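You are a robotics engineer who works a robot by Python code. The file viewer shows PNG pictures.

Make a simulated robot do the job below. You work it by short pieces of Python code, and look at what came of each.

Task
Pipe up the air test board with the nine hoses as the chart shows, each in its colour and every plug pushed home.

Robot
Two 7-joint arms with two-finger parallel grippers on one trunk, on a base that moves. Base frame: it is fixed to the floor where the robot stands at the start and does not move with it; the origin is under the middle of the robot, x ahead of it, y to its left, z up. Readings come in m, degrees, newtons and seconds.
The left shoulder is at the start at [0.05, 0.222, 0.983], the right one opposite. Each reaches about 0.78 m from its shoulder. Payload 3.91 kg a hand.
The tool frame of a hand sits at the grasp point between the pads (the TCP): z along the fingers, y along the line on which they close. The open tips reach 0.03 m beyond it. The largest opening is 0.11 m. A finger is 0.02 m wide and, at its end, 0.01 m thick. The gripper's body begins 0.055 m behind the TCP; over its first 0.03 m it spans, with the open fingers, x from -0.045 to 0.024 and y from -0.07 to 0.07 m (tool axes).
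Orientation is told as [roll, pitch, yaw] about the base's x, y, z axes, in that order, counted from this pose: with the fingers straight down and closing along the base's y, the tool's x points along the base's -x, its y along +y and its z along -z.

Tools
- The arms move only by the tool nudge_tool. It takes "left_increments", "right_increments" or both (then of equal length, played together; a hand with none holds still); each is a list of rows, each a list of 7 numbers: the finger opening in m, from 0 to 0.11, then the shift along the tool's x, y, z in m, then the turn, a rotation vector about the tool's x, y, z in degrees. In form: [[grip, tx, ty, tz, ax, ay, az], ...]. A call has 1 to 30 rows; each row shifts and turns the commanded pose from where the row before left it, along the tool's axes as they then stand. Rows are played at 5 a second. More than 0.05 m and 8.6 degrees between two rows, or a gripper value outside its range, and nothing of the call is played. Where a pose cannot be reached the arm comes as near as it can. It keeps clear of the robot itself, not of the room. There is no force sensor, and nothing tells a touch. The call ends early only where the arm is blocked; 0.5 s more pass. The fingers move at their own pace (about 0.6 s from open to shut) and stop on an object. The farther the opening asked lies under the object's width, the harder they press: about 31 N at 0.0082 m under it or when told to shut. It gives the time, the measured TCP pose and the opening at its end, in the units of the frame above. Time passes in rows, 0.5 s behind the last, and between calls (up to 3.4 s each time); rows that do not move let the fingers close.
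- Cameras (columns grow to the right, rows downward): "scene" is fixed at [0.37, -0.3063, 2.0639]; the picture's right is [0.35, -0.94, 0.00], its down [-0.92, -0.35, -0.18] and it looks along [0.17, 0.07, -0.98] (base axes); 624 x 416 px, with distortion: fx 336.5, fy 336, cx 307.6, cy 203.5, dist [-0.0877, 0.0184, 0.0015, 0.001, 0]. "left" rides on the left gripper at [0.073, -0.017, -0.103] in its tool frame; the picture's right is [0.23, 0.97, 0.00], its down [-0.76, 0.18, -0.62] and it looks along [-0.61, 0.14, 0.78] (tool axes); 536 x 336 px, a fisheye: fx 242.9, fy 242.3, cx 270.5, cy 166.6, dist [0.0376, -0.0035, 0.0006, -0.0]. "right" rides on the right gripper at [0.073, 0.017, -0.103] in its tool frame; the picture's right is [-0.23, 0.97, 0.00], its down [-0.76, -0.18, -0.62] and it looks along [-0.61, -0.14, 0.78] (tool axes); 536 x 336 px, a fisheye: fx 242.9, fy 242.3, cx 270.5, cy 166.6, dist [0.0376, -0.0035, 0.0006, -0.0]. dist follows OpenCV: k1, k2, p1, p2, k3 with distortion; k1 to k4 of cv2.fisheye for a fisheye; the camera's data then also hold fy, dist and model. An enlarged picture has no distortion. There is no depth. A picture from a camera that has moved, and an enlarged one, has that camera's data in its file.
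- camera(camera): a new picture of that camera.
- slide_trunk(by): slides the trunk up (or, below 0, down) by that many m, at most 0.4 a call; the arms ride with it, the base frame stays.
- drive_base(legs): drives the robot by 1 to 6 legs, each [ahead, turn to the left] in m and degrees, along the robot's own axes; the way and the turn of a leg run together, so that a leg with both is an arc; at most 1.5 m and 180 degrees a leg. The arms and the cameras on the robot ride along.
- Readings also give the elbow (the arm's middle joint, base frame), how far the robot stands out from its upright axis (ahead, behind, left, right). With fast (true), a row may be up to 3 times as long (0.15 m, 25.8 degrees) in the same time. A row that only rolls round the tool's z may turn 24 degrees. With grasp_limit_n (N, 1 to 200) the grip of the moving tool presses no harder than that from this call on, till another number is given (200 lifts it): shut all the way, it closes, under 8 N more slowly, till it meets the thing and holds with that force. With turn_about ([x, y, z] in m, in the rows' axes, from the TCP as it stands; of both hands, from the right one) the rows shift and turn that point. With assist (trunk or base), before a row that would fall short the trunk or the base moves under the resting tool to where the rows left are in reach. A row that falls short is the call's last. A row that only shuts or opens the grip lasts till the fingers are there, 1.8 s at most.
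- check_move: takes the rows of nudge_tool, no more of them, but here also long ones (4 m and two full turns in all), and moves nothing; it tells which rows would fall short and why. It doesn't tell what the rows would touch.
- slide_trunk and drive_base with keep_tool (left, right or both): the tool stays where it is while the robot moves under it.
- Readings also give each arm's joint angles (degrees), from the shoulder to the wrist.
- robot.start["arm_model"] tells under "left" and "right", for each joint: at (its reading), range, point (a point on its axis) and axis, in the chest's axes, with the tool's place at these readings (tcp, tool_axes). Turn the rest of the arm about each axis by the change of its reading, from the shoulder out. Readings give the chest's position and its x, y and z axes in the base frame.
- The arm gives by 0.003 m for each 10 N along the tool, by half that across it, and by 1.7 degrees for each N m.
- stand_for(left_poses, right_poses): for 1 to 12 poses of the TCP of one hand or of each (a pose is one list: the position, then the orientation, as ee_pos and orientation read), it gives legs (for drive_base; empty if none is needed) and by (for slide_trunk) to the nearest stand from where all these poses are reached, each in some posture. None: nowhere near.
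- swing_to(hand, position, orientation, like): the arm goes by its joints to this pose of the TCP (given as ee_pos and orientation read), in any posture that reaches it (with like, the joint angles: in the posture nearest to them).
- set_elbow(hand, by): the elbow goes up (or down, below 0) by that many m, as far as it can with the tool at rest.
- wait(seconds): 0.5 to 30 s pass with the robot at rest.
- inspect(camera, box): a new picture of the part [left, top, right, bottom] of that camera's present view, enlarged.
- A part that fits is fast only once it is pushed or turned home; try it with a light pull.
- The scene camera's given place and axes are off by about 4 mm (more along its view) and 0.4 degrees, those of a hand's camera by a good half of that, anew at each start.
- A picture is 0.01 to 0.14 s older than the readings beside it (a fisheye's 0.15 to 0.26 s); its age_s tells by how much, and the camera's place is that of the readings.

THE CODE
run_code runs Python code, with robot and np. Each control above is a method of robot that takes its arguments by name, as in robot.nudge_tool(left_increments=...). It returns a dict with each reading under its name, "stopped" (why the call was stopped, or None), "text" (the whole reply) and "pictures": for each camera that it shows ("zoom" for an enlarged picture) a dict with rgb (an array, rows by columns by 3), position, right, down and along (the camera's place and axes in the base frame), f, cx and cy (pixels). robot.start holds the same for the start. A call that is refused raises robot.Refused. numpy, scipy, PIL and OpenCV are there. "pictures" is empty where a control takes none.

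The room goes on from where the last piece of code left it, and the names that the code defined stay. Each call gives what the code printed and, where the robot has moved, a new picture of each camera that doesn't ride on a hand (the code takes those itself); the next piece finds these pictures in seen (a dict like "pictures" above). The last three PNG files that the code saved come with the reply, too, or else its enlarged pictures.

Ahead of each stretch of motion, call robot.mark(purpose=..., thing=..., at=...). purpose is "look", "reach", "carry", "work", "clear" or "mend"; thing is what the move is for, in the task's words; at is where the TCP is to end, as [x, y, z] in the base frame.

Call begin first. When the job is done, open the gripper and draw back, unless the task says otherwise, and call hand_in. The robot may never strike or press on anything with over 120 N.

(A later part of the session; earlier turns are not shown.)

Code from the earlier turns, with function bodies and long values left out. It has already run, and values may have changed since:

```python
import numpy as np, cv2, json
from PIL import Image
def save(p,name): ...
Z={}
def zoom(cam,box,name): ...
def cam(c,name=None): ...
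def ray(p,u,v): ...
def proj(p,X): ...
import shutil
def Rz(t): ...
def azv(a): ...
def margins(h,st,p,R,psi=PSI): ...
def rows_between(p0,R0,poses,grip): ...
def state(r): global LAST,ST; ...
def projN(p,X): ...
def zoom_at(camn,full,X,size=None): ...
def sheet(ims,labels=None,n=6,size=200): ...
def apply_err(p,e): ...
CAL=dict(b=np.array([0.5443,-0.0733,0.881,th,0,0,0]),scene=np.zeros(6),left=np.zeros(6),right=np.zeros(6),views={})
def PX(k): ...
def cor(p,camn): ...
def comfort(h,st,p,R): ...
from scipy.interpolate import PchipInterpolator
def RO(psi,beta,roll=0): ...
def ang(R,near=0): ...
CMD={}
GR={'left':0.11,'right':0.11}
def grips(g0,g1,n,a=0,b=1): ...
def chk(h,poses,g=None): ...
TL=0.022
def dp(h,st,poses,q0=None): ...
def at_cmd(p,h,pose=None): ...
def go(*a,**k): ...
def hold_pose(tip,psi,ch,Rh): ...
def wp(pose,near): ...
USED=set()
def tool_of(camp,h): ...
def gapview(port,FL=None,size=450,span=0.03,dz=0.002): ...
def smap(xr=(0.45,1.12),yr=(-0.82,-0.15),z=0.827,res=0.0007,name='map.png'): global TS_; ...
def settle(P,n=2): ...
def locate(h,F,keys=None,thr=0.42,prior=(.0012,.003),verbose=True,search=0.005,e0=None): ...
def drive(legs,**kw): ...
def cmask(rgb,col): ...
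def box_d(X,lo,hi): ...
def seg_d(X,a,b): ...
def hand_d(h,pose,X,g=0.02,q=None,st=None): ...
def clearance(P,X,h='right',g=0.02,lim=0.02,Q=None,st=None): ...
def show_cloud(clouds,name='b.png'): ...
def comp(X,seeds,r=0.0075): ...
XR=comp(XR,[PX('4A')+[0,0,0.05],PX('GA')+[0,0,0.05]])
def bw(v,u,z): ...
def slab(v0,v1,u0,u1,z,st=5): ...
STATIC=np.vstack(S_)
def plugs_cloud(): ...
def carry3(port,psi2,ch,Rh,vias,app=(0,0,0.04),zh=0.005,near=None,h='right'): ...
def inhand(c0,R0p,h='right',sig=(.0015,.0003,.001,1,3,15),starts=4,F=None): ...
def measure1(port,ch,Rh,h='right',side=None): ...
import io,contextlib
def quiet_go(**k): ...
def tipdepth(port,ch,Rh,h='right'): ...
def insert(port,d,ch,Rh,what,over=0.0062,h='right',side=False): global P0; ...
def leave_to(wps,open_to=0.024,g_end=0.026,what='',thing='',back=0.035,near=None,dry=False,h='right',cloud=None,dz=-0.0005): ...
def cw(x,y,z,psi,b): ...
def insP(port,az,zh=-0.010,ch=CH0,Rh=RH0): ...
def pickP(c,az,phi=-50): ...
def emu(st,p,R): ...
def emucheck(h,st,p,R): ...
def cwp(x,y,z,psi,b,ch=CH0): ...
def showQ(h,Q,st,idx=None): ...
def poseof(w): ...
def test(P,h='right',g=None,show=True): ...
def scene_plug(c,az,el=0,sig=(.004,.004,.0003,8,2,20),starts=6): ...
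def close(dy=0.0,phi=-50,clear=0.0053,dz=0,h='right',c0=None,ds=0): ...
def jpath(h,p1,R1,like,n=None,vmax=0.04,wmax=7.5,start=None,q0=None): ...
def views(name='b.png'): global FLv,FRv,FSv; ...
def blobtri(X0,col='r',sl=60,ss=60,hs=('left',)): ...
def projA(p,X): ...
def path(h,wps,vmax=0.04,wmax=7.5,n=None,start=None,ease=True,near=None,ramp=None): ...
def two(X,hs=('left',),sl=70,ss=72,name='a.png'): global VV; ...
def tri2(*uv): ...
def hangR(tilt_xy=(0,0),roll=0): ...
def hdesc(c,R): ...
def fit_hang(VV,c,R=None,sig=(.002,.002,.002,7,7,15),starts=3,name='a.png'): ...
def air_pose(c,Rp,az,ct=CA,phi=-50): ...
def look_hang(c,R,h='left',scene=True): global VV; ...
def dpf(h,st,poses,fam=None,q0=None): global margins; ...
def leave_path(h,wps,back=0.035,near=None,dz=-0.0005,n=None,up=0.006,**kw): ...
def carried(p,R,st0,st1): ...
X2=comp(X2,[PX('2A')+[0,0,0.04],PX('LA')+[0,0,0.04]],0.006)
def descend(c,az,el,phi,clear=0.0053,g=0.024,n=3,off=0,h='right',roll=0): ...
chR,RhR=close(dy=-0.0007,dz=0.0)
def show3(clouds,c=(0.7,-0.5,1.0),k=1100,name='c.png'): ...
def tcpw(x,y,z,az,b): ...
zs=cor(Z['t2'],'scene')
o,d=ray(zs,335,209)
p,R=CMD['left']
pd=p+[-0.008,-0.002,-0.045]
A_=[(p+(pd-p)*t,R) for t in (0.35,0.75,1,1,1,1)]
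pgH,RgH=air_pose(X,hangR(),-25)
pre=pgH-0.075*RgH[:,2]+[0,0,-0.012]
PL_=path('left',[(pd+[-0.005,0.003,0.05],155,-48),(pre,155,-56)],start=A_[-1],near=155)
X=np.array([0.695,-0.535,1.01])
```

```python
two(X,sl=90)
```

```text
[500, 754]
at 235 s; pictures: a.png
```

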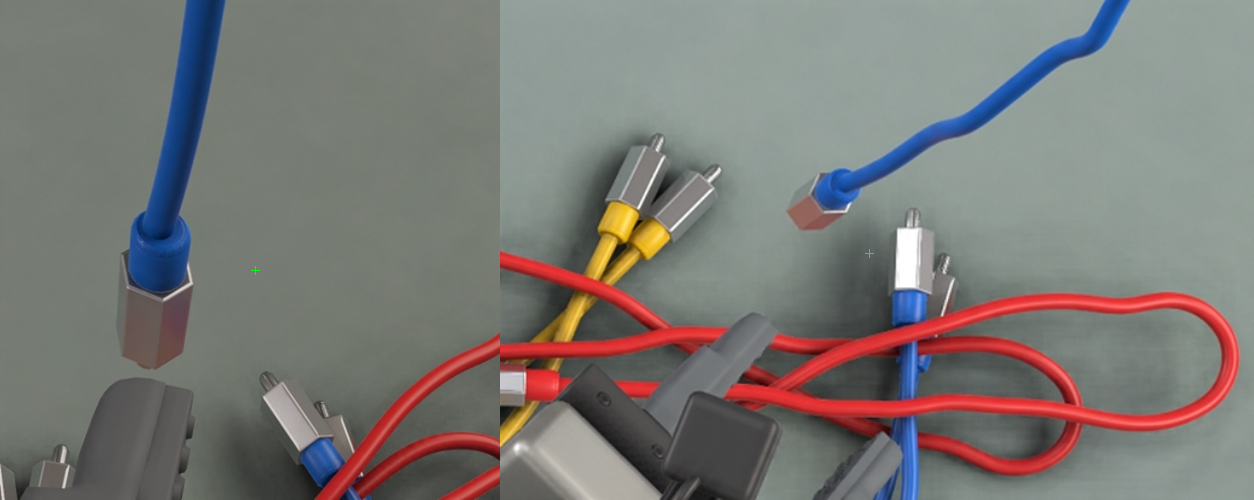

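```python
def tip_px(v,col):
    m=cmask(v['rgb'],col).astype(np.uint8); n,l=cv2.connectedComponents(m); top=[k for k in np.unique(l[0]) if k]
    if not top: return None
    k=max(top,key=lambda k:(l==k).sum()); ys_,xs_=np.nonzero(l==k); s=ys_>ys_.max()-12; return np.array([xs_[s].mean(),ys_.max()])
def track(X,col,h='left',n=3,dt=0.5,sl=110):
    ims=[]
    for i in range(n):
        if i: state(robot.wait(seconds=dt))
        v=at_cmd(zoom_at(h,at_cmd(cam(h),h),X,sl),h); u=tip_px(v,col); k=np.linalg.norm(X-v['position'])/v['f']*1e3; print(LAST['time'],None if u is None else (u*k).round(1)); ims.append(v['rgb'])
    Image.fromarray(sheet(ims,None,n,260)).save('c.png')
X,e=tri2((155,310),(818,202)); print(X,e); track(X,'b',n=4)
```

```text
[ 0.7193 -0.5248  0.9651] [0.001, 0.001]
234.5 [75.  71.9]
236.0 [73.4 71.4]
236.5 [73.5 71.6]
237.0 [73.5 71.4]
at 237 s; pictures: scene, c.png
```

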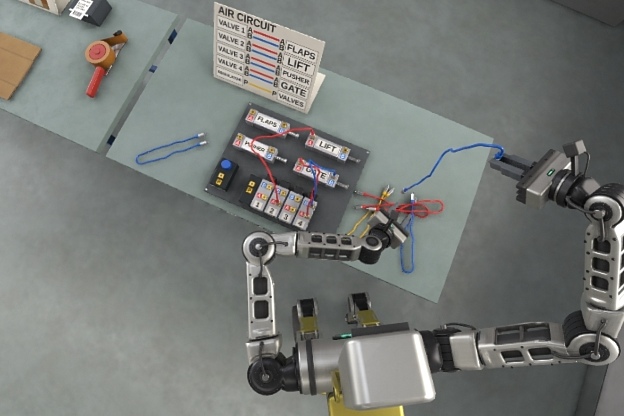

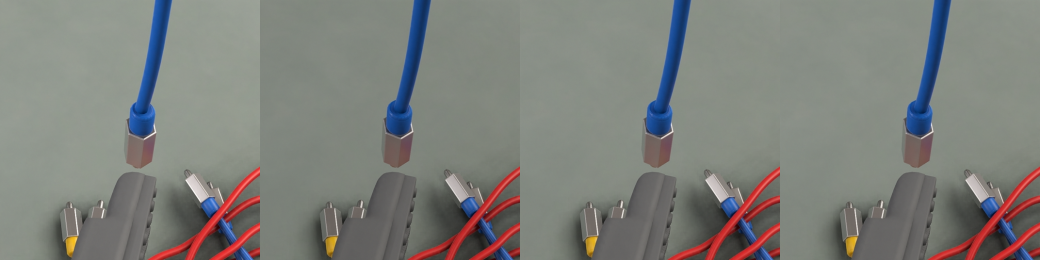

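```python
two(X,sl=70); c2,R2=fit_hang(VV,X)
def go_air(c2,R2,az,h='left',back=0.045,g=0.036,thing='free plug'):
    pg,Rg=air_pose(c2,R2,az); a=ang(Rg,az+180); d=np.linalg.norm(CMD[h][0]-pg)
    P=path(h,([(pg-back*Rg[:,2],*a)] if d>back*1.5 else [])+[(pg,*a)],near=az+180)
    if not test(P,h): return None
    robot.mark(purpose='reach',thing=thing,at=pg.tolist()); go(**{h:settle(P,2),'gl' if h=='left' else 'gr':grips(GR[h],g,len(P))+[g]*2}); return look_hang(c2,R2,h)
c3,R3_=go_air(c2,R2,-25,thing='free plug of the blue hose')
```

```text
[500, 754]
c [ 0.7199 -0.5241  0.9669] lean xy [-1.   1.9] deg, flats az 24 sc [np.float64(0.27), np.float64(0.276), np.float64(0.275)]
left 5 51 14 [  81.   -9.  -97.   71. -130.   43.   46.] every row is in reach
left t=238.5 cmd [ 0.7014 -0.5159  0.9849] err mm [-0.  -0.1 -0.7] deg [-0.26  0.07 -0.09] w 0.0363 q [  82  -10  -99   70 -129   41   47] elb [ 0.39 -0.24  1.16] chest 1.203
c [ 0.7205 -0.5238  0.9663] lean xy [-1.3  1.9] deg, flats az 24 sc 0.249 | in tool [-0.  -0.6 27.7] phi -50.2 side 0.1 roll 11
at 239 s; pictures: scene, a.png, b.png
```

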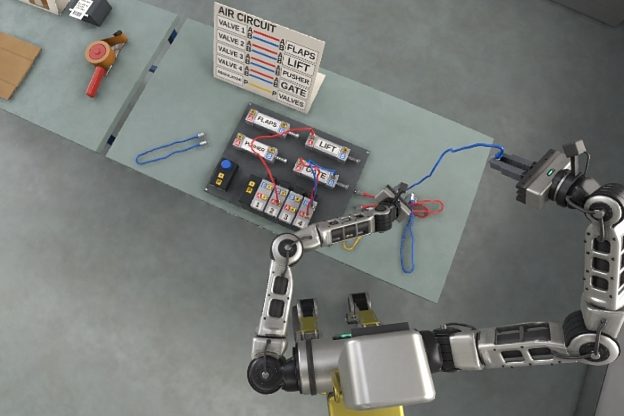

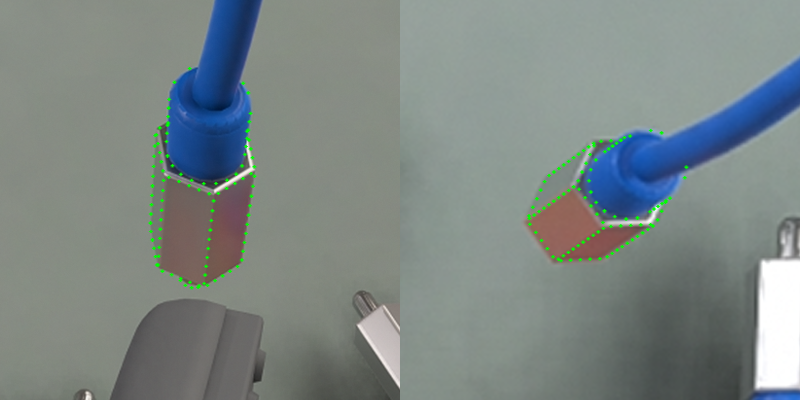

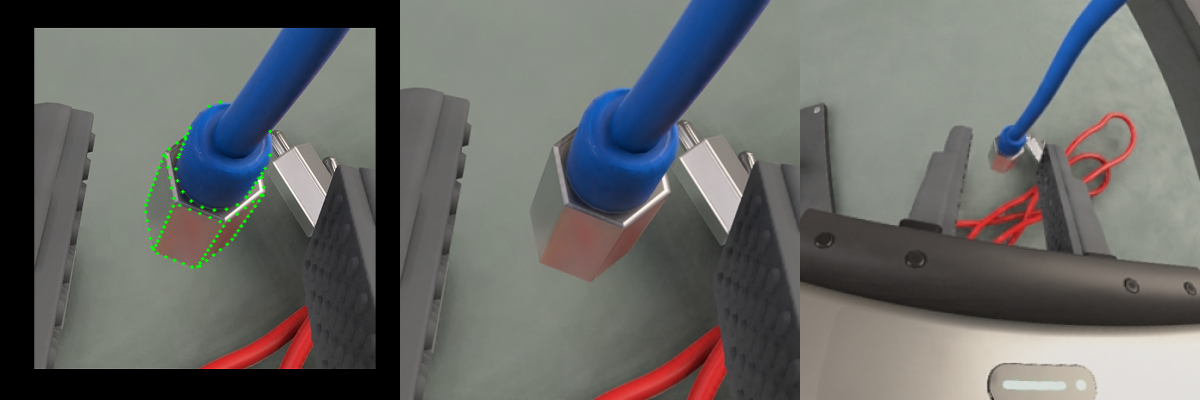

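```python
chL,RhL=close(h='left',c0=np.array([0.0,0,0.0277]),dy=-0.0005)
def timed(h,keys,N,near):
    """keys: (row, p, psi, beta, roll) ; smooth in time, one pose per row"""
    p0,R0c=CMD[h]; V=np.array([[*p0,*ang(R0c,near)]]+[[*k[1],k[2],k[3],k[4] if len(k)>4 else 0] for k in keys]); t=np.array([0]+[k[0] for k in keys],float)
    V=np.vstack([V[:1],V,V[-1:]]); t=np.r_[-1,t,t[-1]+1]; W=PchipInterpolator(t,V)(np.minimum(np.arange(1,N+1),t[-1])); P=[(w[:3].copy(),RO(*w[3:])) for w in W]
    rr=np.array(rows_between(p0,R0c,P,0)); print(h,'max step %.3f m %.1f deg'%(np.linalg.norm(rr[:,1:4],axis=1).max(),np.linalg.norm(rr[:,4:],axis=1).max())); return P
def hp(port,off,psi,ch,Rh): return wp(hold_pose(PX(port)+off,psi,ch,Rh),psi)
fw=azv(-63); N=30
PL_=timed('left',[(6,*cwp(0.58,-0.445,1.02,152,-50,chL)),(11,*cwp(0.485,-0.30,1.05,146,-50,chL)),(16,*cwp(0.485,-0.13,1.04,130,-50,chL)),(19,*cwp(0.535,-0.065,0.99,119,-50,chL)),(23,*hp('2B',-0.055*fw+[0,0,0.014],117,chL,RhL)),(28,*hp('2B',[0,0,0.005],117,chL,RhL))],N,155)
PR_=timed('right',[(6,*cwp(0.64,-0.52,1.38,245,-50,chR)),(11,*cwp(0.585,-0.40,1.37,248,-50,chR)),(16,*cwp(0.61,-0.26,1.32,252,-50,chR)),(20,*cwp(0.71,-0.21,1.24,252,-50,chR)),(24,*cwp(0.80,-0.27,1.10,254,-50,chR)),(28,*hp('LB',[0,0,0.045],255,chR,RhR)),(30,*hp('LB',[0,0,0.005],255,chR,RhR))],N,243)
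test(PL_,'left');test(PR_)
OB=np.vstack([STATIC,XR,X2,plugs_cloud(),np.linspace(PX('GB')+[0,0,0.04],[0.645,-0.21,1.16],40),np.linspace(PX('4B')+[0,0,0.04],[0.645,-0.21,1.16],40)])
clearance(PL_,OB,'left',g=0.014);clearance(PR_,OB,g=0.014)
print([round(float(np.linalg.norm(a[0]+a[1]@chL-b[0]-b[1]@chR)),2) for a,b in zip(PL_,PR_)])
```

```text
left t=239.4 cmd [ 0.7016 -0.5155  0.9848] err mm [-0.2 -0.4 -0.6] deg [-0.21  0.06 -0.07] w 0.0137 q [  82  -10  -99   70 -129   41   47] elb [ 0.39 -0.24  1.16] chest 1.203
left in hand c [-0.81 -0.08 28.62] phi -50.5 side -0.0 roll 11 tip [-17.78  -0.1   42.61] sc 0.290
left max step 0.040 m 4.3 deg
right max step 0.049 m 1.0 deg
left 30 484 8 [ 50.  26. -29.  52. -92.  89. -84.] every row is in reach
right 30 2961 6 [ 67.  18. -69.  43. -83.  40. -43.] right hand would fall short: row 14, 15, 16, 17, 18, 19, 29, 30 (row 14: joint 2 at its end (1 is at the shoulder); short by 0.017 m and 1.0 degrees; another posture of the arm reaches the last pose; with assist the robot looks for a place from which the rows 
  min 0.002 finger row 27/30 at [ 0.56 -0.13  0.94] | close: 21:fi17 22:fi15 23:fi13 24:fi9 25:fi6 26:fi3 27:fi2 28:fi2 29:fi2
  min 0.018 finger row 29/30 at [ 0.81 -0.29  0.88] | close: 29:fi18
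[0.44, 0.43, 0.41, 0.4, 0.38, 0.37, 0.37, 0.36, 0.35, 0.35, 0.35, 0.35, 0.34, 0.34, 0.34, 0.33, 0.34, 0.34, 0.35, 0.35, 0.36, 0.36, 0.36, 0.35, 0.33, 0.31, 0.29, 0.28, 0.28, 0.28]
at 239 s; pictures: scene, a.png
```

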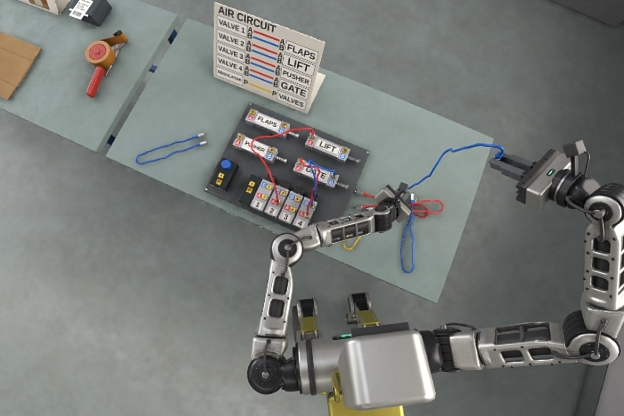

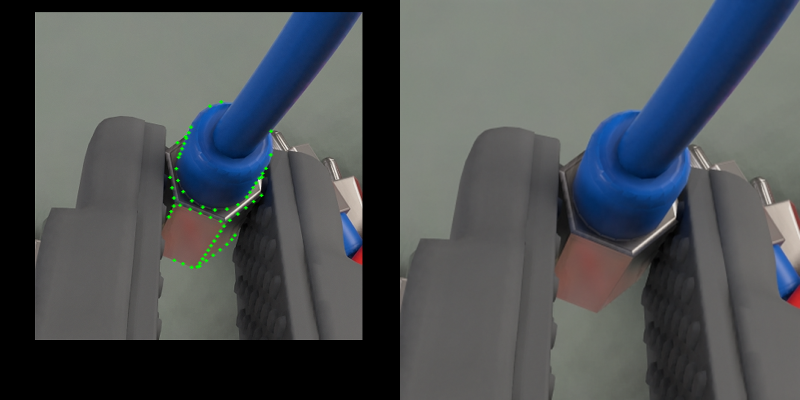

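```python
tail=[cwp(0.63,-0.27,1.30,252,-50,chR),cwp(0.71,-0.21,1.24,252,-50,chR),cwp(0.80,-0.27,1.10,254,-50,chR),hp('LB',[0,0,0.045],255,chR,RhR),hp('LB',[0,0,-0.016],255,chR,RhR)]
for dip in ((0.70,-0.60,1.28),(0.70,-0.60,1.22),(0.68,-0.60,1.17),(0.70,-0.62,1.14),(0.64,-0.58,1.20),(0.64,-0.55,1.15)):
    W_=[cwp(*dip,243,-50,chR),cwp(dip[0]-0.02,-0.45,max(dip[2]+0.03,1.22),246,-50,chR)]+tail
    P=path('right',W_,near=243); cost,Q,mn=dp('right',ST,P,LAST['right_joint angles']); print(dip,len(P),int(cost),round(mn),chk('right',P)[:150])
```

```text
(0.7, -0.6, 1.28) 26 2806 7 right hand would fall short: row 12, 13, 14, 15, 25, 26 (row 12: joint 2 at its end (1 is at the shoulder); short by 0.037 m and 1.0 degrees; another 
(0.7, -0.6, 1.22) 28 2904 7 right hand would fall short: row 14, 15, 16, 26, 27, 28 (row 14: joint 2 at its end (1 is at the shoulder); short by 0.04 m and 1.0 degrees; another p
(0.68, -0.6, 1.17) 30 1614 20 right hand would fall short: row 15, 16, 17, 18, 19, 27, 28, 29, 30 (row 15: joint 2 at its end (1 is at the shoulder); short by 0.006 m and 0.0 degre
(0.7, -0.62, 1.14) 31 567 19 right hand would fall short: row 25, 28, 29, 30 (row 25: the arm would meet the other arm; short by 0.007 m and 0.0 degrees; another posture of the ar
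(0.64, -0.58, 1.2) 29 2296 16 right hand would fall short: row 14, 15, 16, 17, 25, 26, 27, 28, 29 (row 14: joint 2 at its end (1 is at the shoulder); short by 0.01 m and 0.0 degree
(0.64, -0.55, 1.15) 30 1856 12 right hand would fall short: row 15, 16, 17, 18, 19, 27, 28, 29, 30 (row 15: joint 2 at its end (1 is at the shoulder); short by 0.003 m and 0.0 degre
at 239 s; pictures: scene
```

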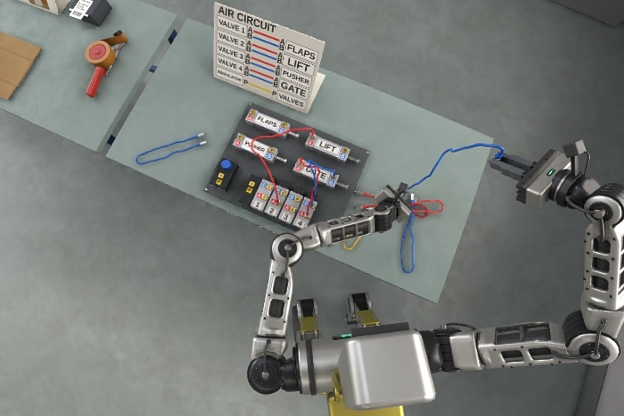

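```python
def j2max(pose,h='right'):
    Q,m=margins(h,ST,*pose,psi=np.radians(np.arange(-180,180,1.))); return np.abs(Q[...,1]-90).min()
for dip in ((0.70,-0.62,1.14),(0.70,-0.625,1.14),(0.69,-0.63,1.15),(0.69,-0.64,1.17),(0.68,-0.66,1.2),(0.67,-0.68,1.23)): print(dip,j2max(poseof(cwp(*dip,243,-50,chR))).round(1))
def chk2(PR_,PL_):
    n=max(len(PR_),len(PL_)); PR_=list(PR_)+[PR_[-1]]*(n-len(PR_)); PL_=list(PL_)+[PL_[-1]]*(n-len(PL_)); ii=np.unique(np.linspace(0,n-1,min(n,30)).round().astype(int))
    return robot.check_move(left_increments=rows_between(*CMD['left'],[PL_[i] for i in ii],GR['left']),right_increments=rows_between(*CMD['right'],[PR_[i] for i in ii],GR['right']))['text']
for dip in ((0.70,-0.62,1.14),(0.69,-0.64,1.14),(0.69,-0.64,1.17),(0.68,-0.66,1.2)):
    N=46
    PL_=timed('left',[(6,*cwp(0.58,-0.445,1.02,152,-50,chL)),(11,*cwp(0.49,-0.33,1.04,146,-50,chL)),(18,*cwp(0.48,-0.28,1.05,143,-50,chL)),(25,*cwp(0.485,-0.13,1.04,130,-50,chL)),(29,*cwp(0.535,-0.065,0.99,119,-50,chL)),(34,*hp('2B',-0.055*fw+[0,0,0.014],117,chL,RhL)),(40,*hp('2B',[0,0,0.005],117,chL,RhL))],N,155)
    PR_=timed('right',[(10,*cwp(*dip,243,-50,chR)),(17,*cwp(0.66,-0.46,1.23,247,-50,chR)),(25,*cwp(0.63,-0.27,1.30,252,-50,chR)),(30,*cwp(0.71,-0.21,1.24,252,-50,chR)),(36,*cwp(0.80,-0.27,1.10,254,-50,chR)),(41,*hp('LB',[0,0,0.045],255,chR,RhR)),(44,*hp('LB',[0,0,0.005],255,chR,RhR))],N,243)
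    print(dip,chk2(PR_,PL_)[:250])
```

```text
(0.7, -0.62, 1.14) 4.0
(0.7, -0.625, 1.14) 4.7
(0.69, -0.63, 1.15) 6.1
(0.69, -0.64, 1.17) 6.1
(0.68, -0.66, 1.2) 7.2
(0.67, -0.68, 1.23) 7.3
left max step 0.037 m 3.4 deg
right max step 0.039 m 0.8 deg
(0.7, -0.62, 1.14) every row is in reach
left max step 0.037 m 3.4 deg
right max step 0.039 m 0.8 deg
(0.69, -0.64, 1.14) every row is in reach
left max step 0.037 m 3.4 deg
right max step 0.036 m 0.8 deg
(0.69, -0.64, 1.17) right hand would fall short: row 16, 17, 18, 19, 20, 21, 22, 23, 24, 25, 26, 27, 28, 29, 30 (row 16: joint 2 at its end (1 is at the shoulder); short by 0.017 m and 0.0 degrees; another posture of the arm reaches the last pose; with assist the robot 
left max step 0.037 m 3.4 deg
right max step 0.038 m 0.8 deg
(0.68, -0.66, 1.2) every row is in reach
at 239 s; pictures: scene
```

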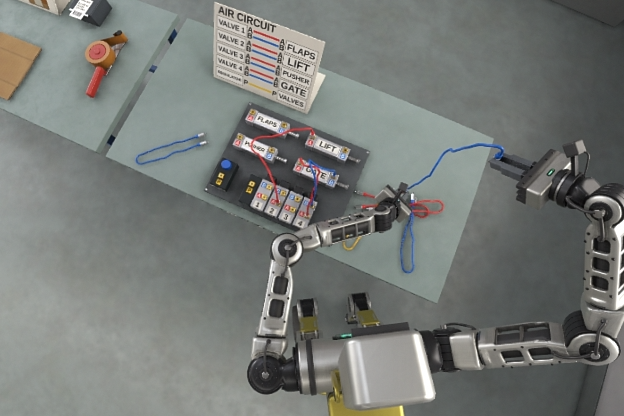

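```python
N=28; dip=(0.70,-0.62,1.14)
PL_=timed('left',[(6,*cwp(0.59,-0.45,1.01,152,-50,chL)),(11,*cwp(0.505,-0.35,1.04,146,-50,chL)),(17,*cwp(0.48,-0.28,1.05,143,-50,chL)),(23,*cwp(0.485,-0.14,1.04,130,-50,chL)),(28,*cwp(0.535,-0.065,0.99,119,-50,chL))],N,155)
PR_=timed('right',[(10,*cwp(*dip,243,-50,chR)),(16,*cwp(0.66,-0.46,1.23,247,-50,chR)),(23,*cwp(0.63,-0.27,1.31,252,-50,chR)),(28,*cwp(0.685,-0.205,1.28,252,-50,chR))],N,243)
print([round(float(np.linalg.norm(a[0]+a[1]@chL-b[0]-b[1]@chR)),2) for a,b in zip(PL_,PR_)])
t=chk2(PR_,PL_); print(t[:200])
if 'short' not in t:
    robot.mark(purpose='carry',thing='blue hose to LIFT B and valve 2 B',at=(PX('LB')+[0,0,0.04]).tolist())
    go(right=settle(PR_,1),left=settle(PL_,1)); views(); zs=zoom('scene',[235,100,405,235],'t2')
```

```text
left max step 0.034 m 2.9 deg
right max step 0.041 m 0.9 deg
[0.43, 0.41, 0.38, 0.35, 0.32, 0.3, 0.29, 0.3, 0.31, 0.33, 0.34, 0.34, 0.33, 0.32, 0.31, 0.3, 0.3, 0.3, 0.31, 0.32, 0.32, 0.33, 0.33, 0.34, 0.34, 0.35, 0.35, 0.36]
every row is in reach
right t=245.8 cmd [ 0.6776 -0.2277  1.2978] err mm [-2.   1.4 -0.7] deg [-0.1   0.03 -0.1 ] w 0.0127 q [  96    6  -49   62 -112   80    6] elb [ 0.57 -0.58  1.24] chest 1.197
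left t=245.8 cmd [ 0.5246 -0.0463  1.009 ] err mm [-0.4 -1.1  0.8] deg [ 0.03 -0.06  0.28] w 0.0137 q [ 87  50 -98  59 -35  75 -91] elb [ 0.19 -0.02  1.18] chest 1.197
t2 1015.3 273.9 318.1 (414, 624, 3)
at 246 s; pictures: scene, b.png, t2.png
```

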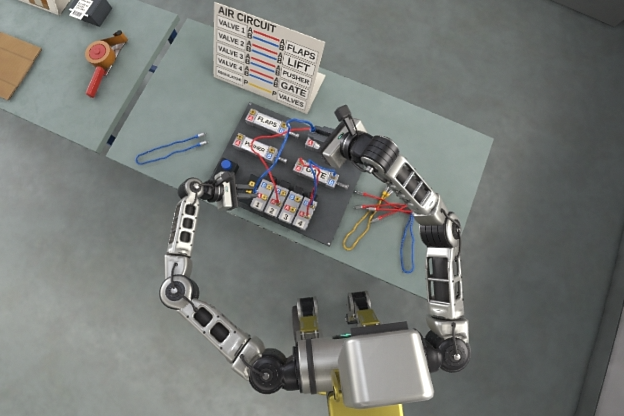

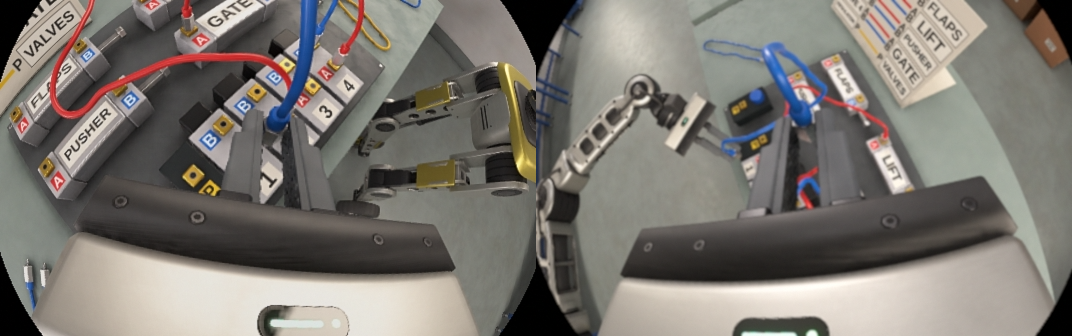

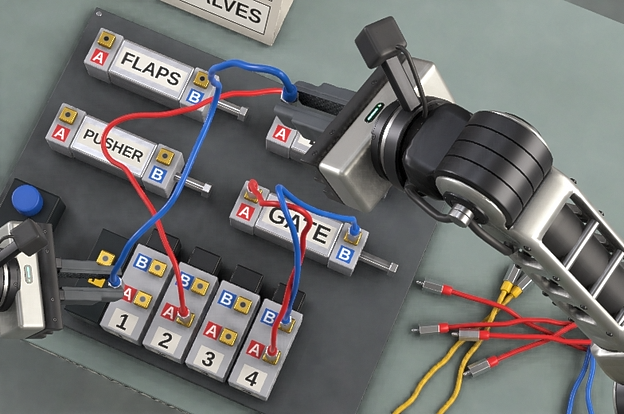

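```python
N=16
PL_=timed('left',[(5,*hp('2B',-0.055*fw+[0,0,0.016],117,chL,RhL)),(12,*hp('2B',[0,0,0.006],117,chL,RhL))],N,119)
PR_=timed('right',[(6,*cwp(0.775,-0.285,1.13,254,-50,chR)),(11,*hp('LB',[0,-0.003,0.055],255,chR,RhR)),(15,*hp('LB',[0,0,0.006],255,chR,RhR))],N,252)
t=chk2(PR_,PL_); print(t[:200]); clearance(PR_,OB,g=0.014)
if 'short' not in t:
    go(right=settle(PR_,1),left=settle(PL_,1))
    dL,chL,RhL=measure1('2B',chL,RhL,'left'); shutil.copy('b.png','a.png')
    dR,chR,RhR=measure1('LB',chR,RhR,'right')
```

```text
left max step 0.022 m 0.6 deg
right max step 0.043 m 0.4 deg
every row is in reach
  min 0.019 finger row 14/16 at [ 0.81 -0.29  0.88] | close: 14:fi19 15:fi19
right t=249.3 cmd [ 0.8122 -0.3122  0.9264] err mm [-0.3  1.6 -0.7] deg [ 0.11 -0.02 -0.26] w 0.0127 q [  60   16  -49   46 -102   48  -41] elb [ 0.56 -0.65  1.06] chest 1.197
left t=249.3 cmd [ 0.5756 -0.1143  0.9274] err mm [1.  0.2 1.2] deg [0.22 0.21 0.25] w 0.0137 q [ 77  37 -96  54 -36  66 -93] elb [ 0.24 -0.05  1.14] chest 1.197
left cam shift mm [0.33 0.11 0.35] deg [0.06 0.16 0.07] FB:0.2 PB:0.2 3A:0.1
left in hand c [-1.46  0.02 29.41] phi -50.7 side 0.0 roll 11 tip [-18.49   0.03  43.34] sc 0.315
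tool dev [0.03 0.23 0.32] tip-port [0.   0.19 5.41] tilt [-0.4  0.3]
right cam shift mm [-0.27  0.74 -0.47] deg [ 0.09  0.12 -0.13] PB:0.3 1B:0.3 2B:0.1 3B:0.2
right in hand c [ 1.27 -0.07 30.28] phi -50.8 side -0.3 roll -30 tip [-15.77  -0.18  44.2 ] sc 0.327
tool dev [-0.44  0.94 -0.4 ] tip-port [-0.61  1.23  4.79] tilt [-0.2 -0.7]
at 249 s; pictures: scene, a.png, b.png
```

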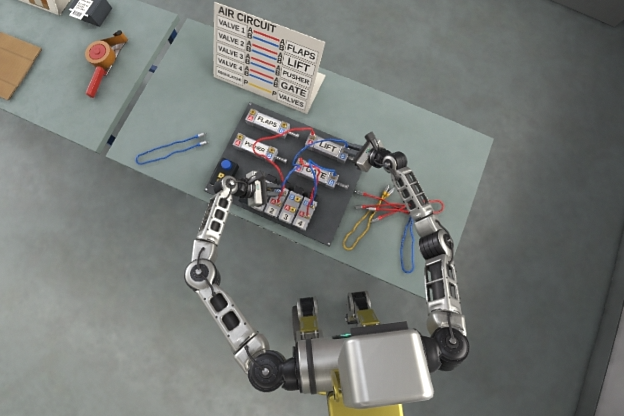

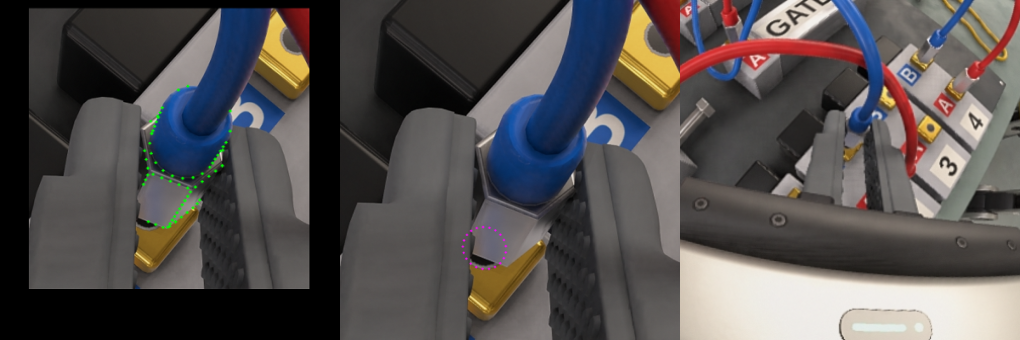

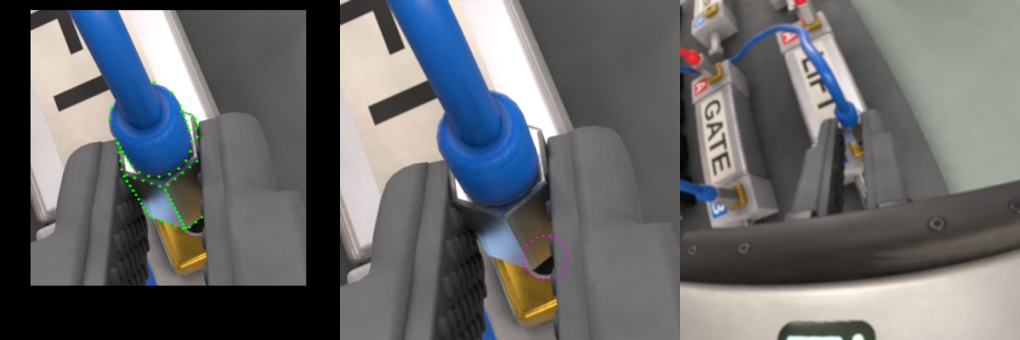

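```python
okR=insert('LB',dR,chR,RhR,'blue plug into LIFT B',h='right'); print(okR); shutil.copy('c.png','a.png')
if okR: dL,chL,RhL=measure1('2B',chL,RhL,'left')
```

```text
entered tip [-0.18  0.06 -3.98] dev [-0.7  0.7  0.9]
pressed tip [-0.45 -0.42 -9.97] dev [-1.1  0.   5.5]
pulled tip [ 0.59 -0.26 -9.21] dev [ 0.1  0.7 -0.2]
right in hand c [ 1.01 -0.15 30.83] phi -50.8 side -0.2 roll -29 tip [-16.05  -0.22  44.72] sc 0.331
MOVED UNDER PULL
False
at 253 s; pictures: scene, c.png, a.png
```

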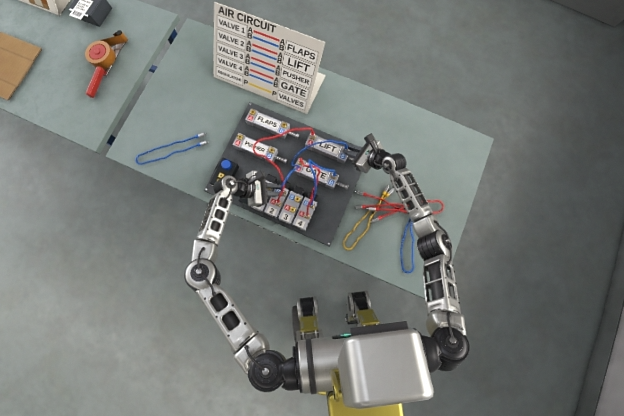

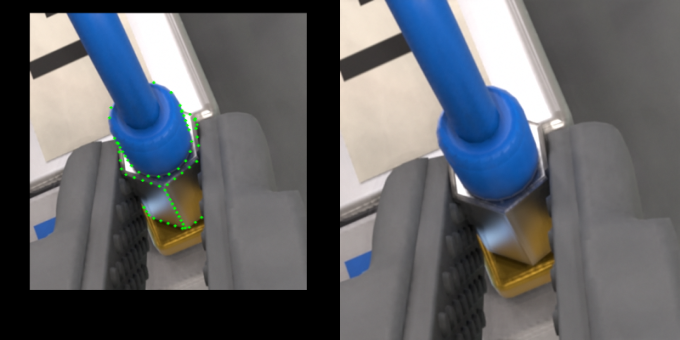

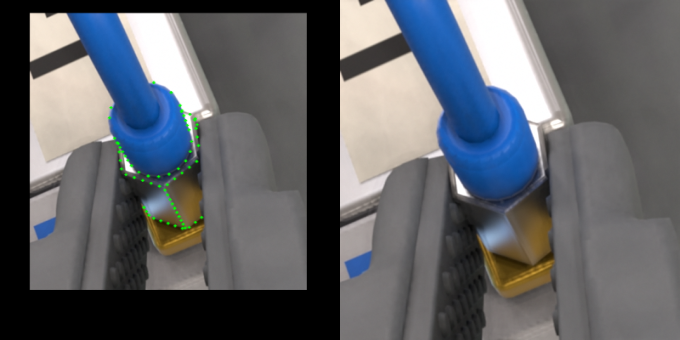

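```python
FL=cam('left'); eL,_,_=locate('left',FL)
print(proj(at_cmd(FL,'left'),PX('LB')))
ims=[]
for k in ('LB','LA','GB','GA'):
    try: ims.append(gapview(k,FL,size=340))
    except Exception as e: print(k,'not in view'); ims.append(np.zeros((340,340,3),np.uint8))
Image.fromarray(sheet(ims,['LB','LA','GB','GA'],4,340)).save('a.png'); save(FL,'b.png')
```

```text
left cam shift mm [ 0.77  0.04 -0.07] deg [0.2  0.22 0.1 ] FB:0.1 PB:0.0 3A:0.1
[187.5357 -57.579 ]
LB not in view
LA not in view
GB not in view
at 253 s; pictures: a.png, b.png
```

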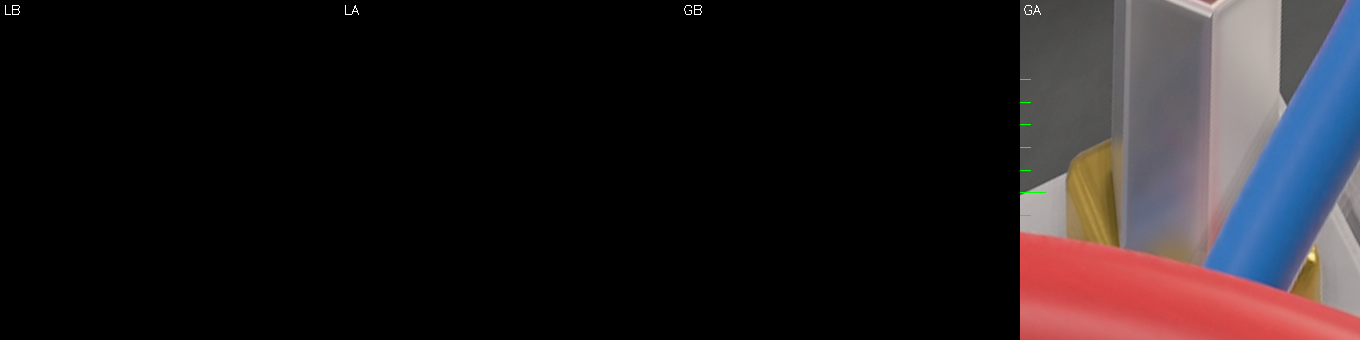

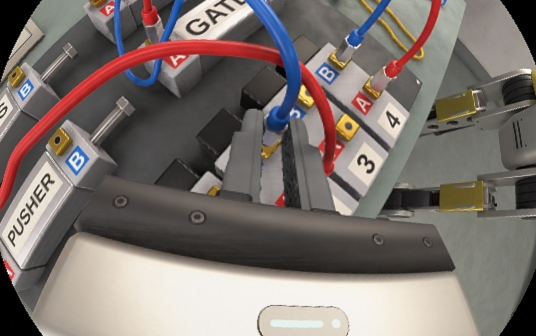

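```python
print(CAL['b'])
BAZ=np.degrees(np.arctan2(*(PX('FA')-PX('PA'))[1::-1])); print(BAZ,np.degrees(np.arctan2(*(PX('1B')-PX('1A'))[1::-1])))
def draw_block(v,c,a=0.008,hh=0.008,im=None,col=(0,255,0),k=1):
    im=v['rgb'].copy() if im is None else im; Rb=Rz(np.array(np.radians(BAZ)))
    for z in (0,-hh):
        q=projN(v,c+np.array([[a,a,z],[a,-a,z],[-a,-a,z],[-a,a,z]])@Rb.T); cv2.polylines(im,[np.round(q*8).astype(np.int32)],True,col,1,cv2.LINE_AA,3)
    return im
ims=[]
for k in ('PB','3A'):
    v=apply_err(at_cmd(zoom_at('left',at_cmd(FL,'left'),PX(k),44),'left'),eL); ims.append(draw_block(v,PX(k),0.009))
FR=cam('right'); z=robot.inspect(camera='right',box=[235,110,305,180])['pictures']['zoom']; v=at_cmd(z,'right')
c_,R_,vis,_=inhand(chR,RhR,'right',sig=(.0008,.0003,.0005,1,2,5),starts=3,F=FR); p,R=CMD['right']; cw_=p+R@c_; a_=R@R_[:,0]
ims.append(draw_block(v,cw_+0.012*a_,0.009))
Image.fromarray(np.hstack(ims)).save('a.png')
```

```text
[ 0.5465 -0.0753  0.8806 -0.0534 -0.     -0.      0.    ]
-3.0603099138702623 -3.0603099138702525
right in hand c [ 1.02 -0.15 30.82] phi -50.8 side -0.2 roll -29 tip [-16.04  -0.23  44.71] sc 0.324
at 253 s; pictures: a.png
```

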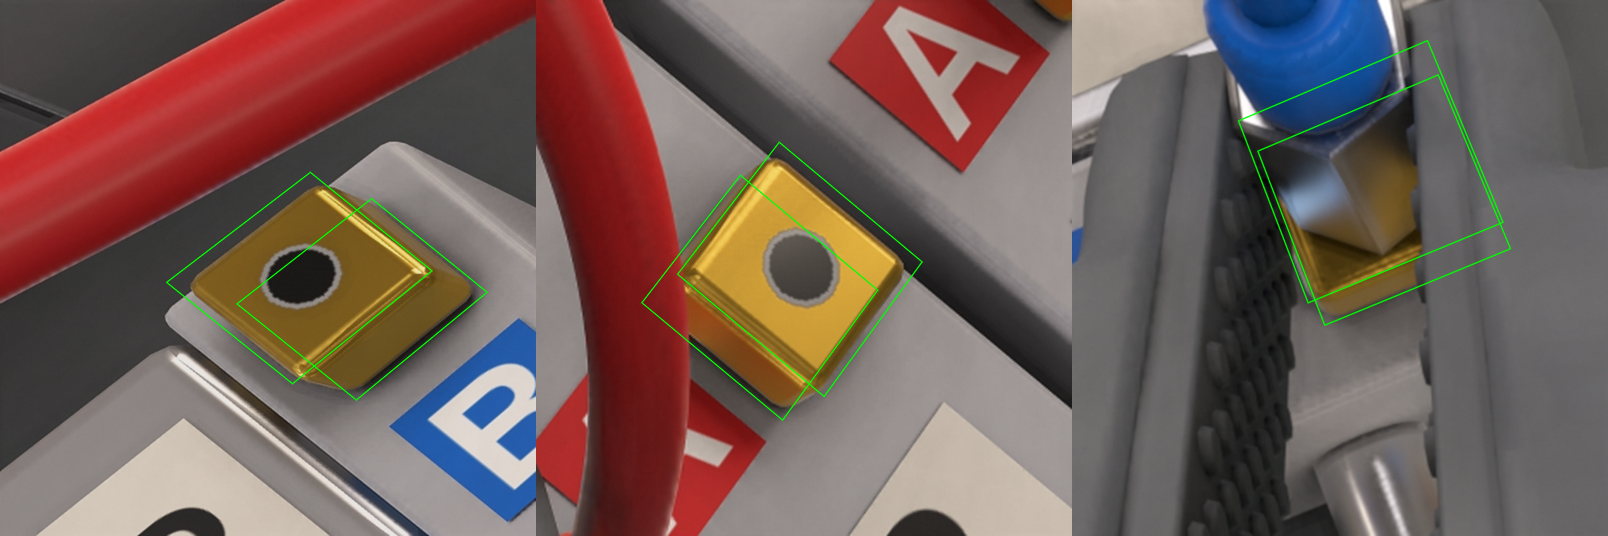

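```python
USED.add('LB')
def insert(port,d,ch,Rh,what,over=0.0065,h='right',name='c.png'):
    p,R=CMD[h]; p0=p-d; tot=0.010+over; ims=[]; global P0; P0=p0
    def mv(zs,s=2): quiet_go(**{h:settle([(p0+[0,0,z],R) for z in zs],s)})
    def rd(nm,fit=True):
        F=cam(h); e,_,_=locate(h,F,verbose=False); pt,Rt=tool_of(apply_err(at_cmd(F,h),e),h); c_,R_=ch,Rh
        if fit:
            with contextlib.redirect_stdout(io.StringIO()): c_,R_,vis,z=inhand(ch,Rh,h,sig=(.0008,.0003,.0006,1,2,5),starts=2,F=F)
            v=apply_err(at_cmd(z,h),e); ims.append(draw_block(v,pt+Rt@(c_+0.012*R_[:,0]),0.009))
        t=pt+Rt@(c_+TL*R_[:,0])-PX(port); print(nm,'tip',(t*1e3).round(2),'dev',((pt-CMD[h][0])*1e3).round(1),'slide in hand %.2f'%((c_-ch)@Rh[:,0]*1e3)); return t,(c_-ch)@Rh[:,0]
    robot.mark(purpose='work',thing=what,at=(p0+[0,0,-0.010]).tolist())
    mv([max(d[2]-0.001,0.001)]+list(np.linspace(max(d[2]-0.001,0.001),-0.0055,3)[1:]),2)
    t,_=rd('entered',False)
    if t[2]>-0.0018: print('NOT IN'); return False
    mv(np.linspace(-0.0055,-tot,5)[1:]); t1,s1=rd('pressed')
    if t1[2]>-0.0086: Image.fromarray(sheet(ims,None,len(ims),400)).save(name); print('NOT HOME?'); return False
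    robot.mark(purpose='work',thing='light pull: '+what,at=(p0+[0,0,-0.0093]).tolist())
    mv([(-0.0093-tot)/2,-0.0093]); t2,s2=rd('pulled')
    Image.fromarray(sheet(ims,None,len(ims),400)).save(name)
    if t2[2]>-0.0090: print('MOVED UNDER PULL?'); return False
    USED.add(port); return True
dL,chL,RhL=measure1('2B',chL,RhL,'left')
okL=insert('2B',dL,chL,RhL,'blue plug into valve 2 B',h='left'); print(okL)
```

```text
left cam shift mm [ 0.77  0.04 -0.07] deg [0.2  0.22 0.1 ] FB:0.1 PB:0.0 3A:0.1
left in hand c [-1.8   0.08 29.91] phi -51.0 side -0.1 roll 12 tip [-18.88   0.04  43.77] sc 0.315
tool dev [ 0.37  0.46 -0.2 ] tip-port [0.33 0.46 4.27] tilt [-0.4  0.7]
entered tip [-0.23 -0.73 -4.59] dev [ 0.1 -0.1  0.6] slide in hand 0.00
pressed tip [ -0.12  -0.59 -11.69] dev [0.1 0.5 4.8] slide in hand 0.40
pulled tip [ -0.11  -0.53 -12.04] dev [ 0.4  0.2 -2.5] slide in hand 0.42
True
at 257 s; pictures: scene, b.png, c.png
```

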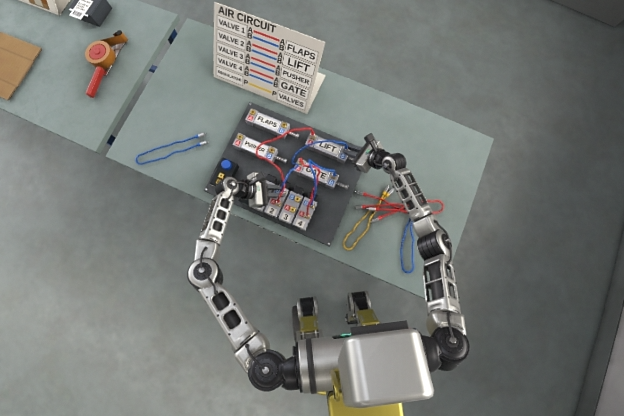

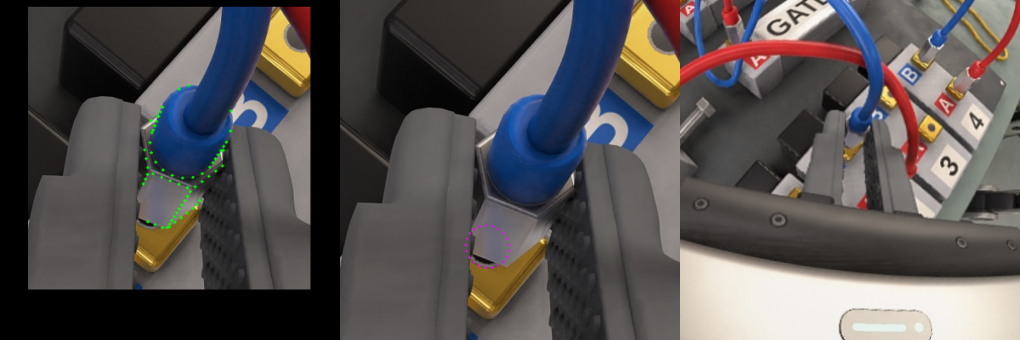

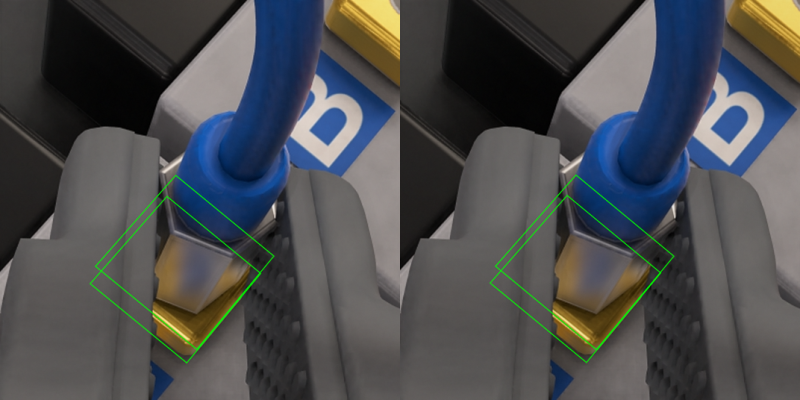

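```python
def bgshift(z0,z1,roi=None):
    """similarity between two zooms on the parts that are not hand or hose"""
    g=[cv2.cvtColor(z['rgb'],cv2.COLOR_RGB2GRAY).astype(np.float32) for z in (z0,z1)]
    m=np.zeros(g[0].shape,np.uint8); m[roi[1]:roi[3],roi[0]:roi[2]]=255
    for col in 'brY'.lower(): m[cv2.dilate(cmask(z0['rgb'],col).astype(np.uint8),np.ones((25,25),np.uint8))>0]=0
    cc,W=cv2.findTransformECC(g[0],g[1],np.eye(2,3,dtype=np.float32),cv2.MOTION_AFFINE,(3,200,1e-7),m,5); return np.sqrt(np.linalg.det(W[:,:2])),W[:,2],cc
box=[150,0,350,200]
zA=robot.inspect(camera='right',box=box)['pictures']['zoom']; p,R=CMD['right']
robot.mark(purpose='work',thing='blue plug into LIFT B',at=(p+[0,0,-0.001]).tolist())
quiet_go(right=settle([(p+[0,0,-z],R) for z in (0.003,0.006,0.0078)],2)); zB=robot.inspect(camera='right',box=box)['pictures']['zoom']; print(tipdepth('LB',chR,RhR))
robot.mark(purpose='work',thing='light pull: blue plug in LIFT B',at=p.tolist())
quiet_go(right=settle([(p+[0,0,-z],R) for z in (0.004,-0.0003)],2)); zC=robot.inspect(camera='right',box=box)['pictures']['zoom']; print(tipdepth('LB',chR,RhR))
Image.fromarray(np.hstack([zA['rgb'],zB['rgb'],zC['rgb']])).save('a.png')
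for z in (zB,zC): print(bgshift(zA,z,(0,0,536,250)))
```

```text
(array([ 0.0004, -0.0002, -0.0096]), array([0.0001, 0.0004, 0.007 ]))
(array([-0.0004, -0.0005, -0.0105]), array([-0.0005,  0.0007, -0.0017]))
(np.float32(0.98666936), array([5.0212, 5.7507], dtype=float32), 0.9986041654898462)
(np.float32(1.0030273), array([ 1.4858, -3.5363], dtype=float32), 0.9971749303218681)
at 259 s; pictures: scene, a.png
```

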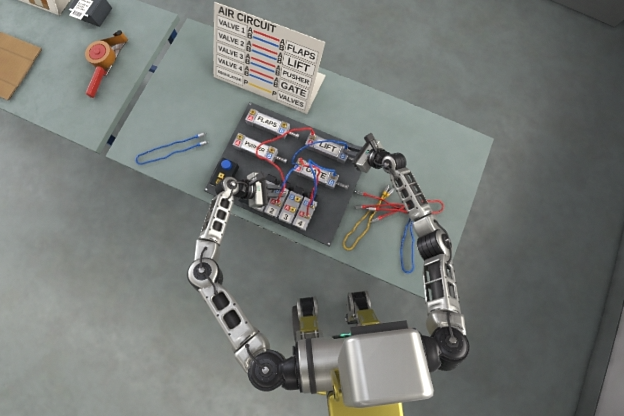

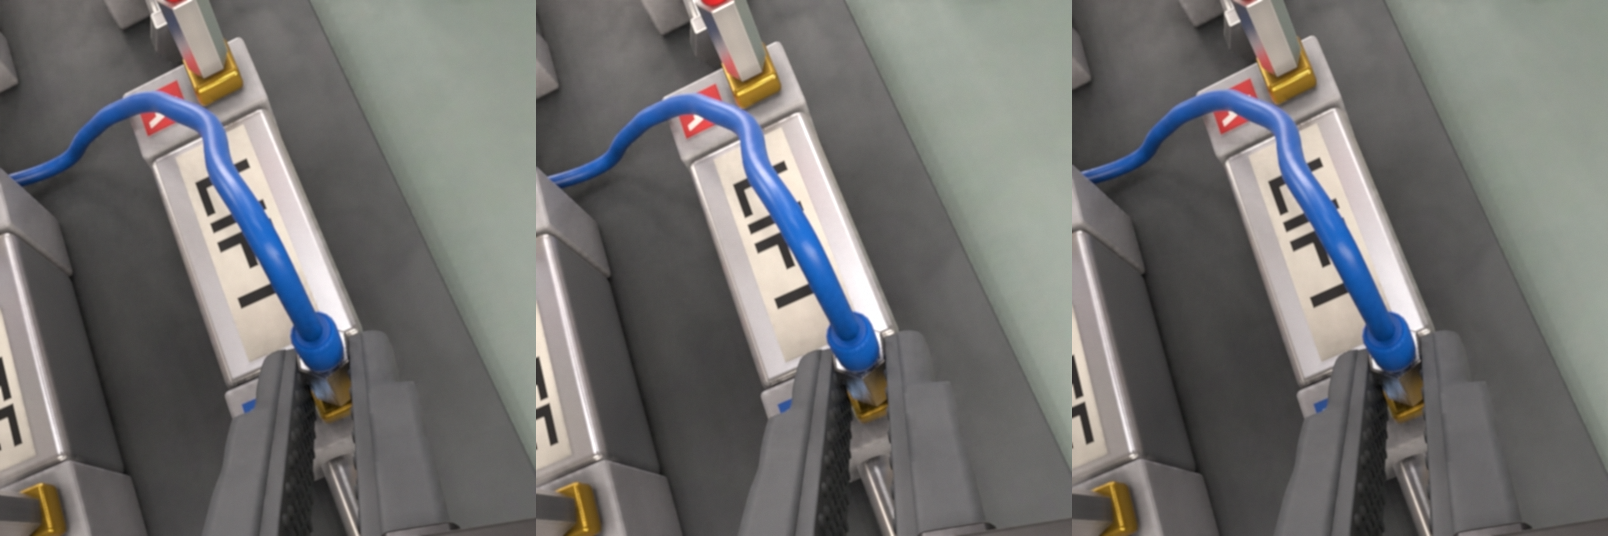

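```python
smap((0.40,0.92),(-0.80,-0.34),res=0.0006,name='map.png')
KEY={'right':[('R4',[pickP((.665,-.445),130)]),('B3',[pickP((.73,-.555),20)]),('R3',[pickP((.70,-.40),100)]),('Y',[pickP((.75,-.485),0)]),
  ('3B',[insP('3B',3)]),('3A',[insP('3A',20)]),('1B',[insP('1B',12)]),('1A',[insP('1A',25)]),('VP',[insP('VP',22)])],
 'left':[('BL',[pickP((.665,.243),-55)]),('PB',[insP('PB',-35)]),('FB',[insP('FB',-55)]),('FA',[insP('FA',-40)]),('PA',[insP('PA',-45)]),('RP',[insP('RP',a) for a in (-50,-80)])]}
res=[]
for y in (-0.26,-0.22,-0.18,-0.14,-0.10):
  for hd in (-10,0,10,20):
    for x in (0.10,0.14,0.18):
      for cz in (1.14,1.2):
        st=(x,y,hd,cz); o={n:max(comfort(h,st,*p) for p in ps) for h in KEY for n,ps in KEY[h]}
        res.append((min(o.values()),sum(min(v,100) for v in o.values()),st,o))
res.sort(key=lambda r:(-r[0],-r[1]))
for r_ in res[:14]: print(r_[0],r_[1],np.round(r_[2],3),' '.join('%s:%d'%kv for kv in r_[3].items()))
```

```text
75 1355 [ 0.18 -0.22 10.    1.2 ] R4:135 B3:155 R3:155 Y:75 3B:85 3A:75 1B:80 1A:80 VP:75 BL:280 PB:85 FB:285 FA:280 PA:160 RP:115
70 1385 [ 0.18 -0.18 10.    1.2 ] R4:135 B3:160 R3:160 Y:90 3B:80 3A:70 1B:90 1A:90 VP:80 BL:275 PB:85 FB:200 FA:275 PA:110 RP:105
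70 1335 [ 0.18 -0.18  0.    1.2 ] R4:160 B3:175 R3:210 Y:75 3B:85 3A:75 1B:75 1A:80 VP:70 BL:195 PB:75 FB:205 FA:275 PA:135 RP:145
50 1305 [ 0.18 -0.22  0.    1.2 ] R4:155 B3:100 R3:215 Y:80 3B:85 3A:85 1B:65 1A:65 VP:50 BL:280 PB:75 FB:275 FA:275 PA:180 RP:165
50 1245 [ 0.18 -0.26 10.    1.14] R4:110 B3:115 R3:100 Y:55 3B:60 3A:80 1B:65 1A:70 VP:50 BL:280 PB:65 FB:275 FA:285 PA:165 RP:135
40 1230 [ 0.18 -0.22  0.    1.14] R4:110 B3:75 R3:110 Y:60 3B:80 3A:85 1B:60 1A:60 VP:40 BL:140 PB:70 FB:140 FA:200 PA:150 RP:150
0 1285 [ 0.18 -0.14 10.    1.2 ] R4:130 B3:170 R3:175 Y:110 3B:70 3A:0 1B:85 1A:80 VP:90 BL:210 PB:85 FB:170 FA:220 PA:90 RP:85
0 1260 [ 0.18 -0.14  0.    1.2 ] R4:0 B3:175 R3:220 Y:90 3B:80 3A:70 1B:85 1A:90 VP:75 BL:170 PB:75 FB:180 FA:225 PA:95 RP:125
0 1260 [ 0.18 -0.1  10.    1.2 ] R4:125 B3:180 R3:175 Y:160 3B:65 3A:0 1B:80 1A:70 VP:85 BL:185 PB:90 FB:160 FA:180 PA:90 RP:80
0 1250 [ 0.14 -0.22  0.    1.2 ] R4:0 B3:140 R3:280 Y:85 3B:90 3A:85 1B:75 1A:75 VP:60 BL:280 PB:80 FB:280 FA:280 PA:205 RP:160
0 1240 [ 0.18 -0.18 10.    1.14] R4:105 B3:190 R3:115 Y:90 3B:65 3A:0 1B:80 1A:80 VP:80 BL:160 PB:70 FB:175 FA:225 PA:75 RP:105
0 1230 [ 0.14 -0.14  0.    1.14] R4:0 B3:155 R3:280 Y:80 3B:75 3A:65 1B:85 1A:90 VP:80 BL:145 PB:70 FB:210 FA:225 PA:85 RP:115
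0 1220 [ 0.18 -0.22 10.    1.14] R4:115 B3:175 R3:105 Y:65 3B:70 3A:0 1B:75 1A:75 VP:65 BL:195 PB:70 FB:210 FA:280 PA:100 RP:120
0 1215 [ 0.14 -0.18  0.    1.14] R4:0 B3:145 R3:210 Y:65 3B:85 3A:75 1B:80 1A:80 VP:65 BL:160 PB:65 FB:275 FA:265 PA:120 RP:135
at 259 s; pictures: map.png
```

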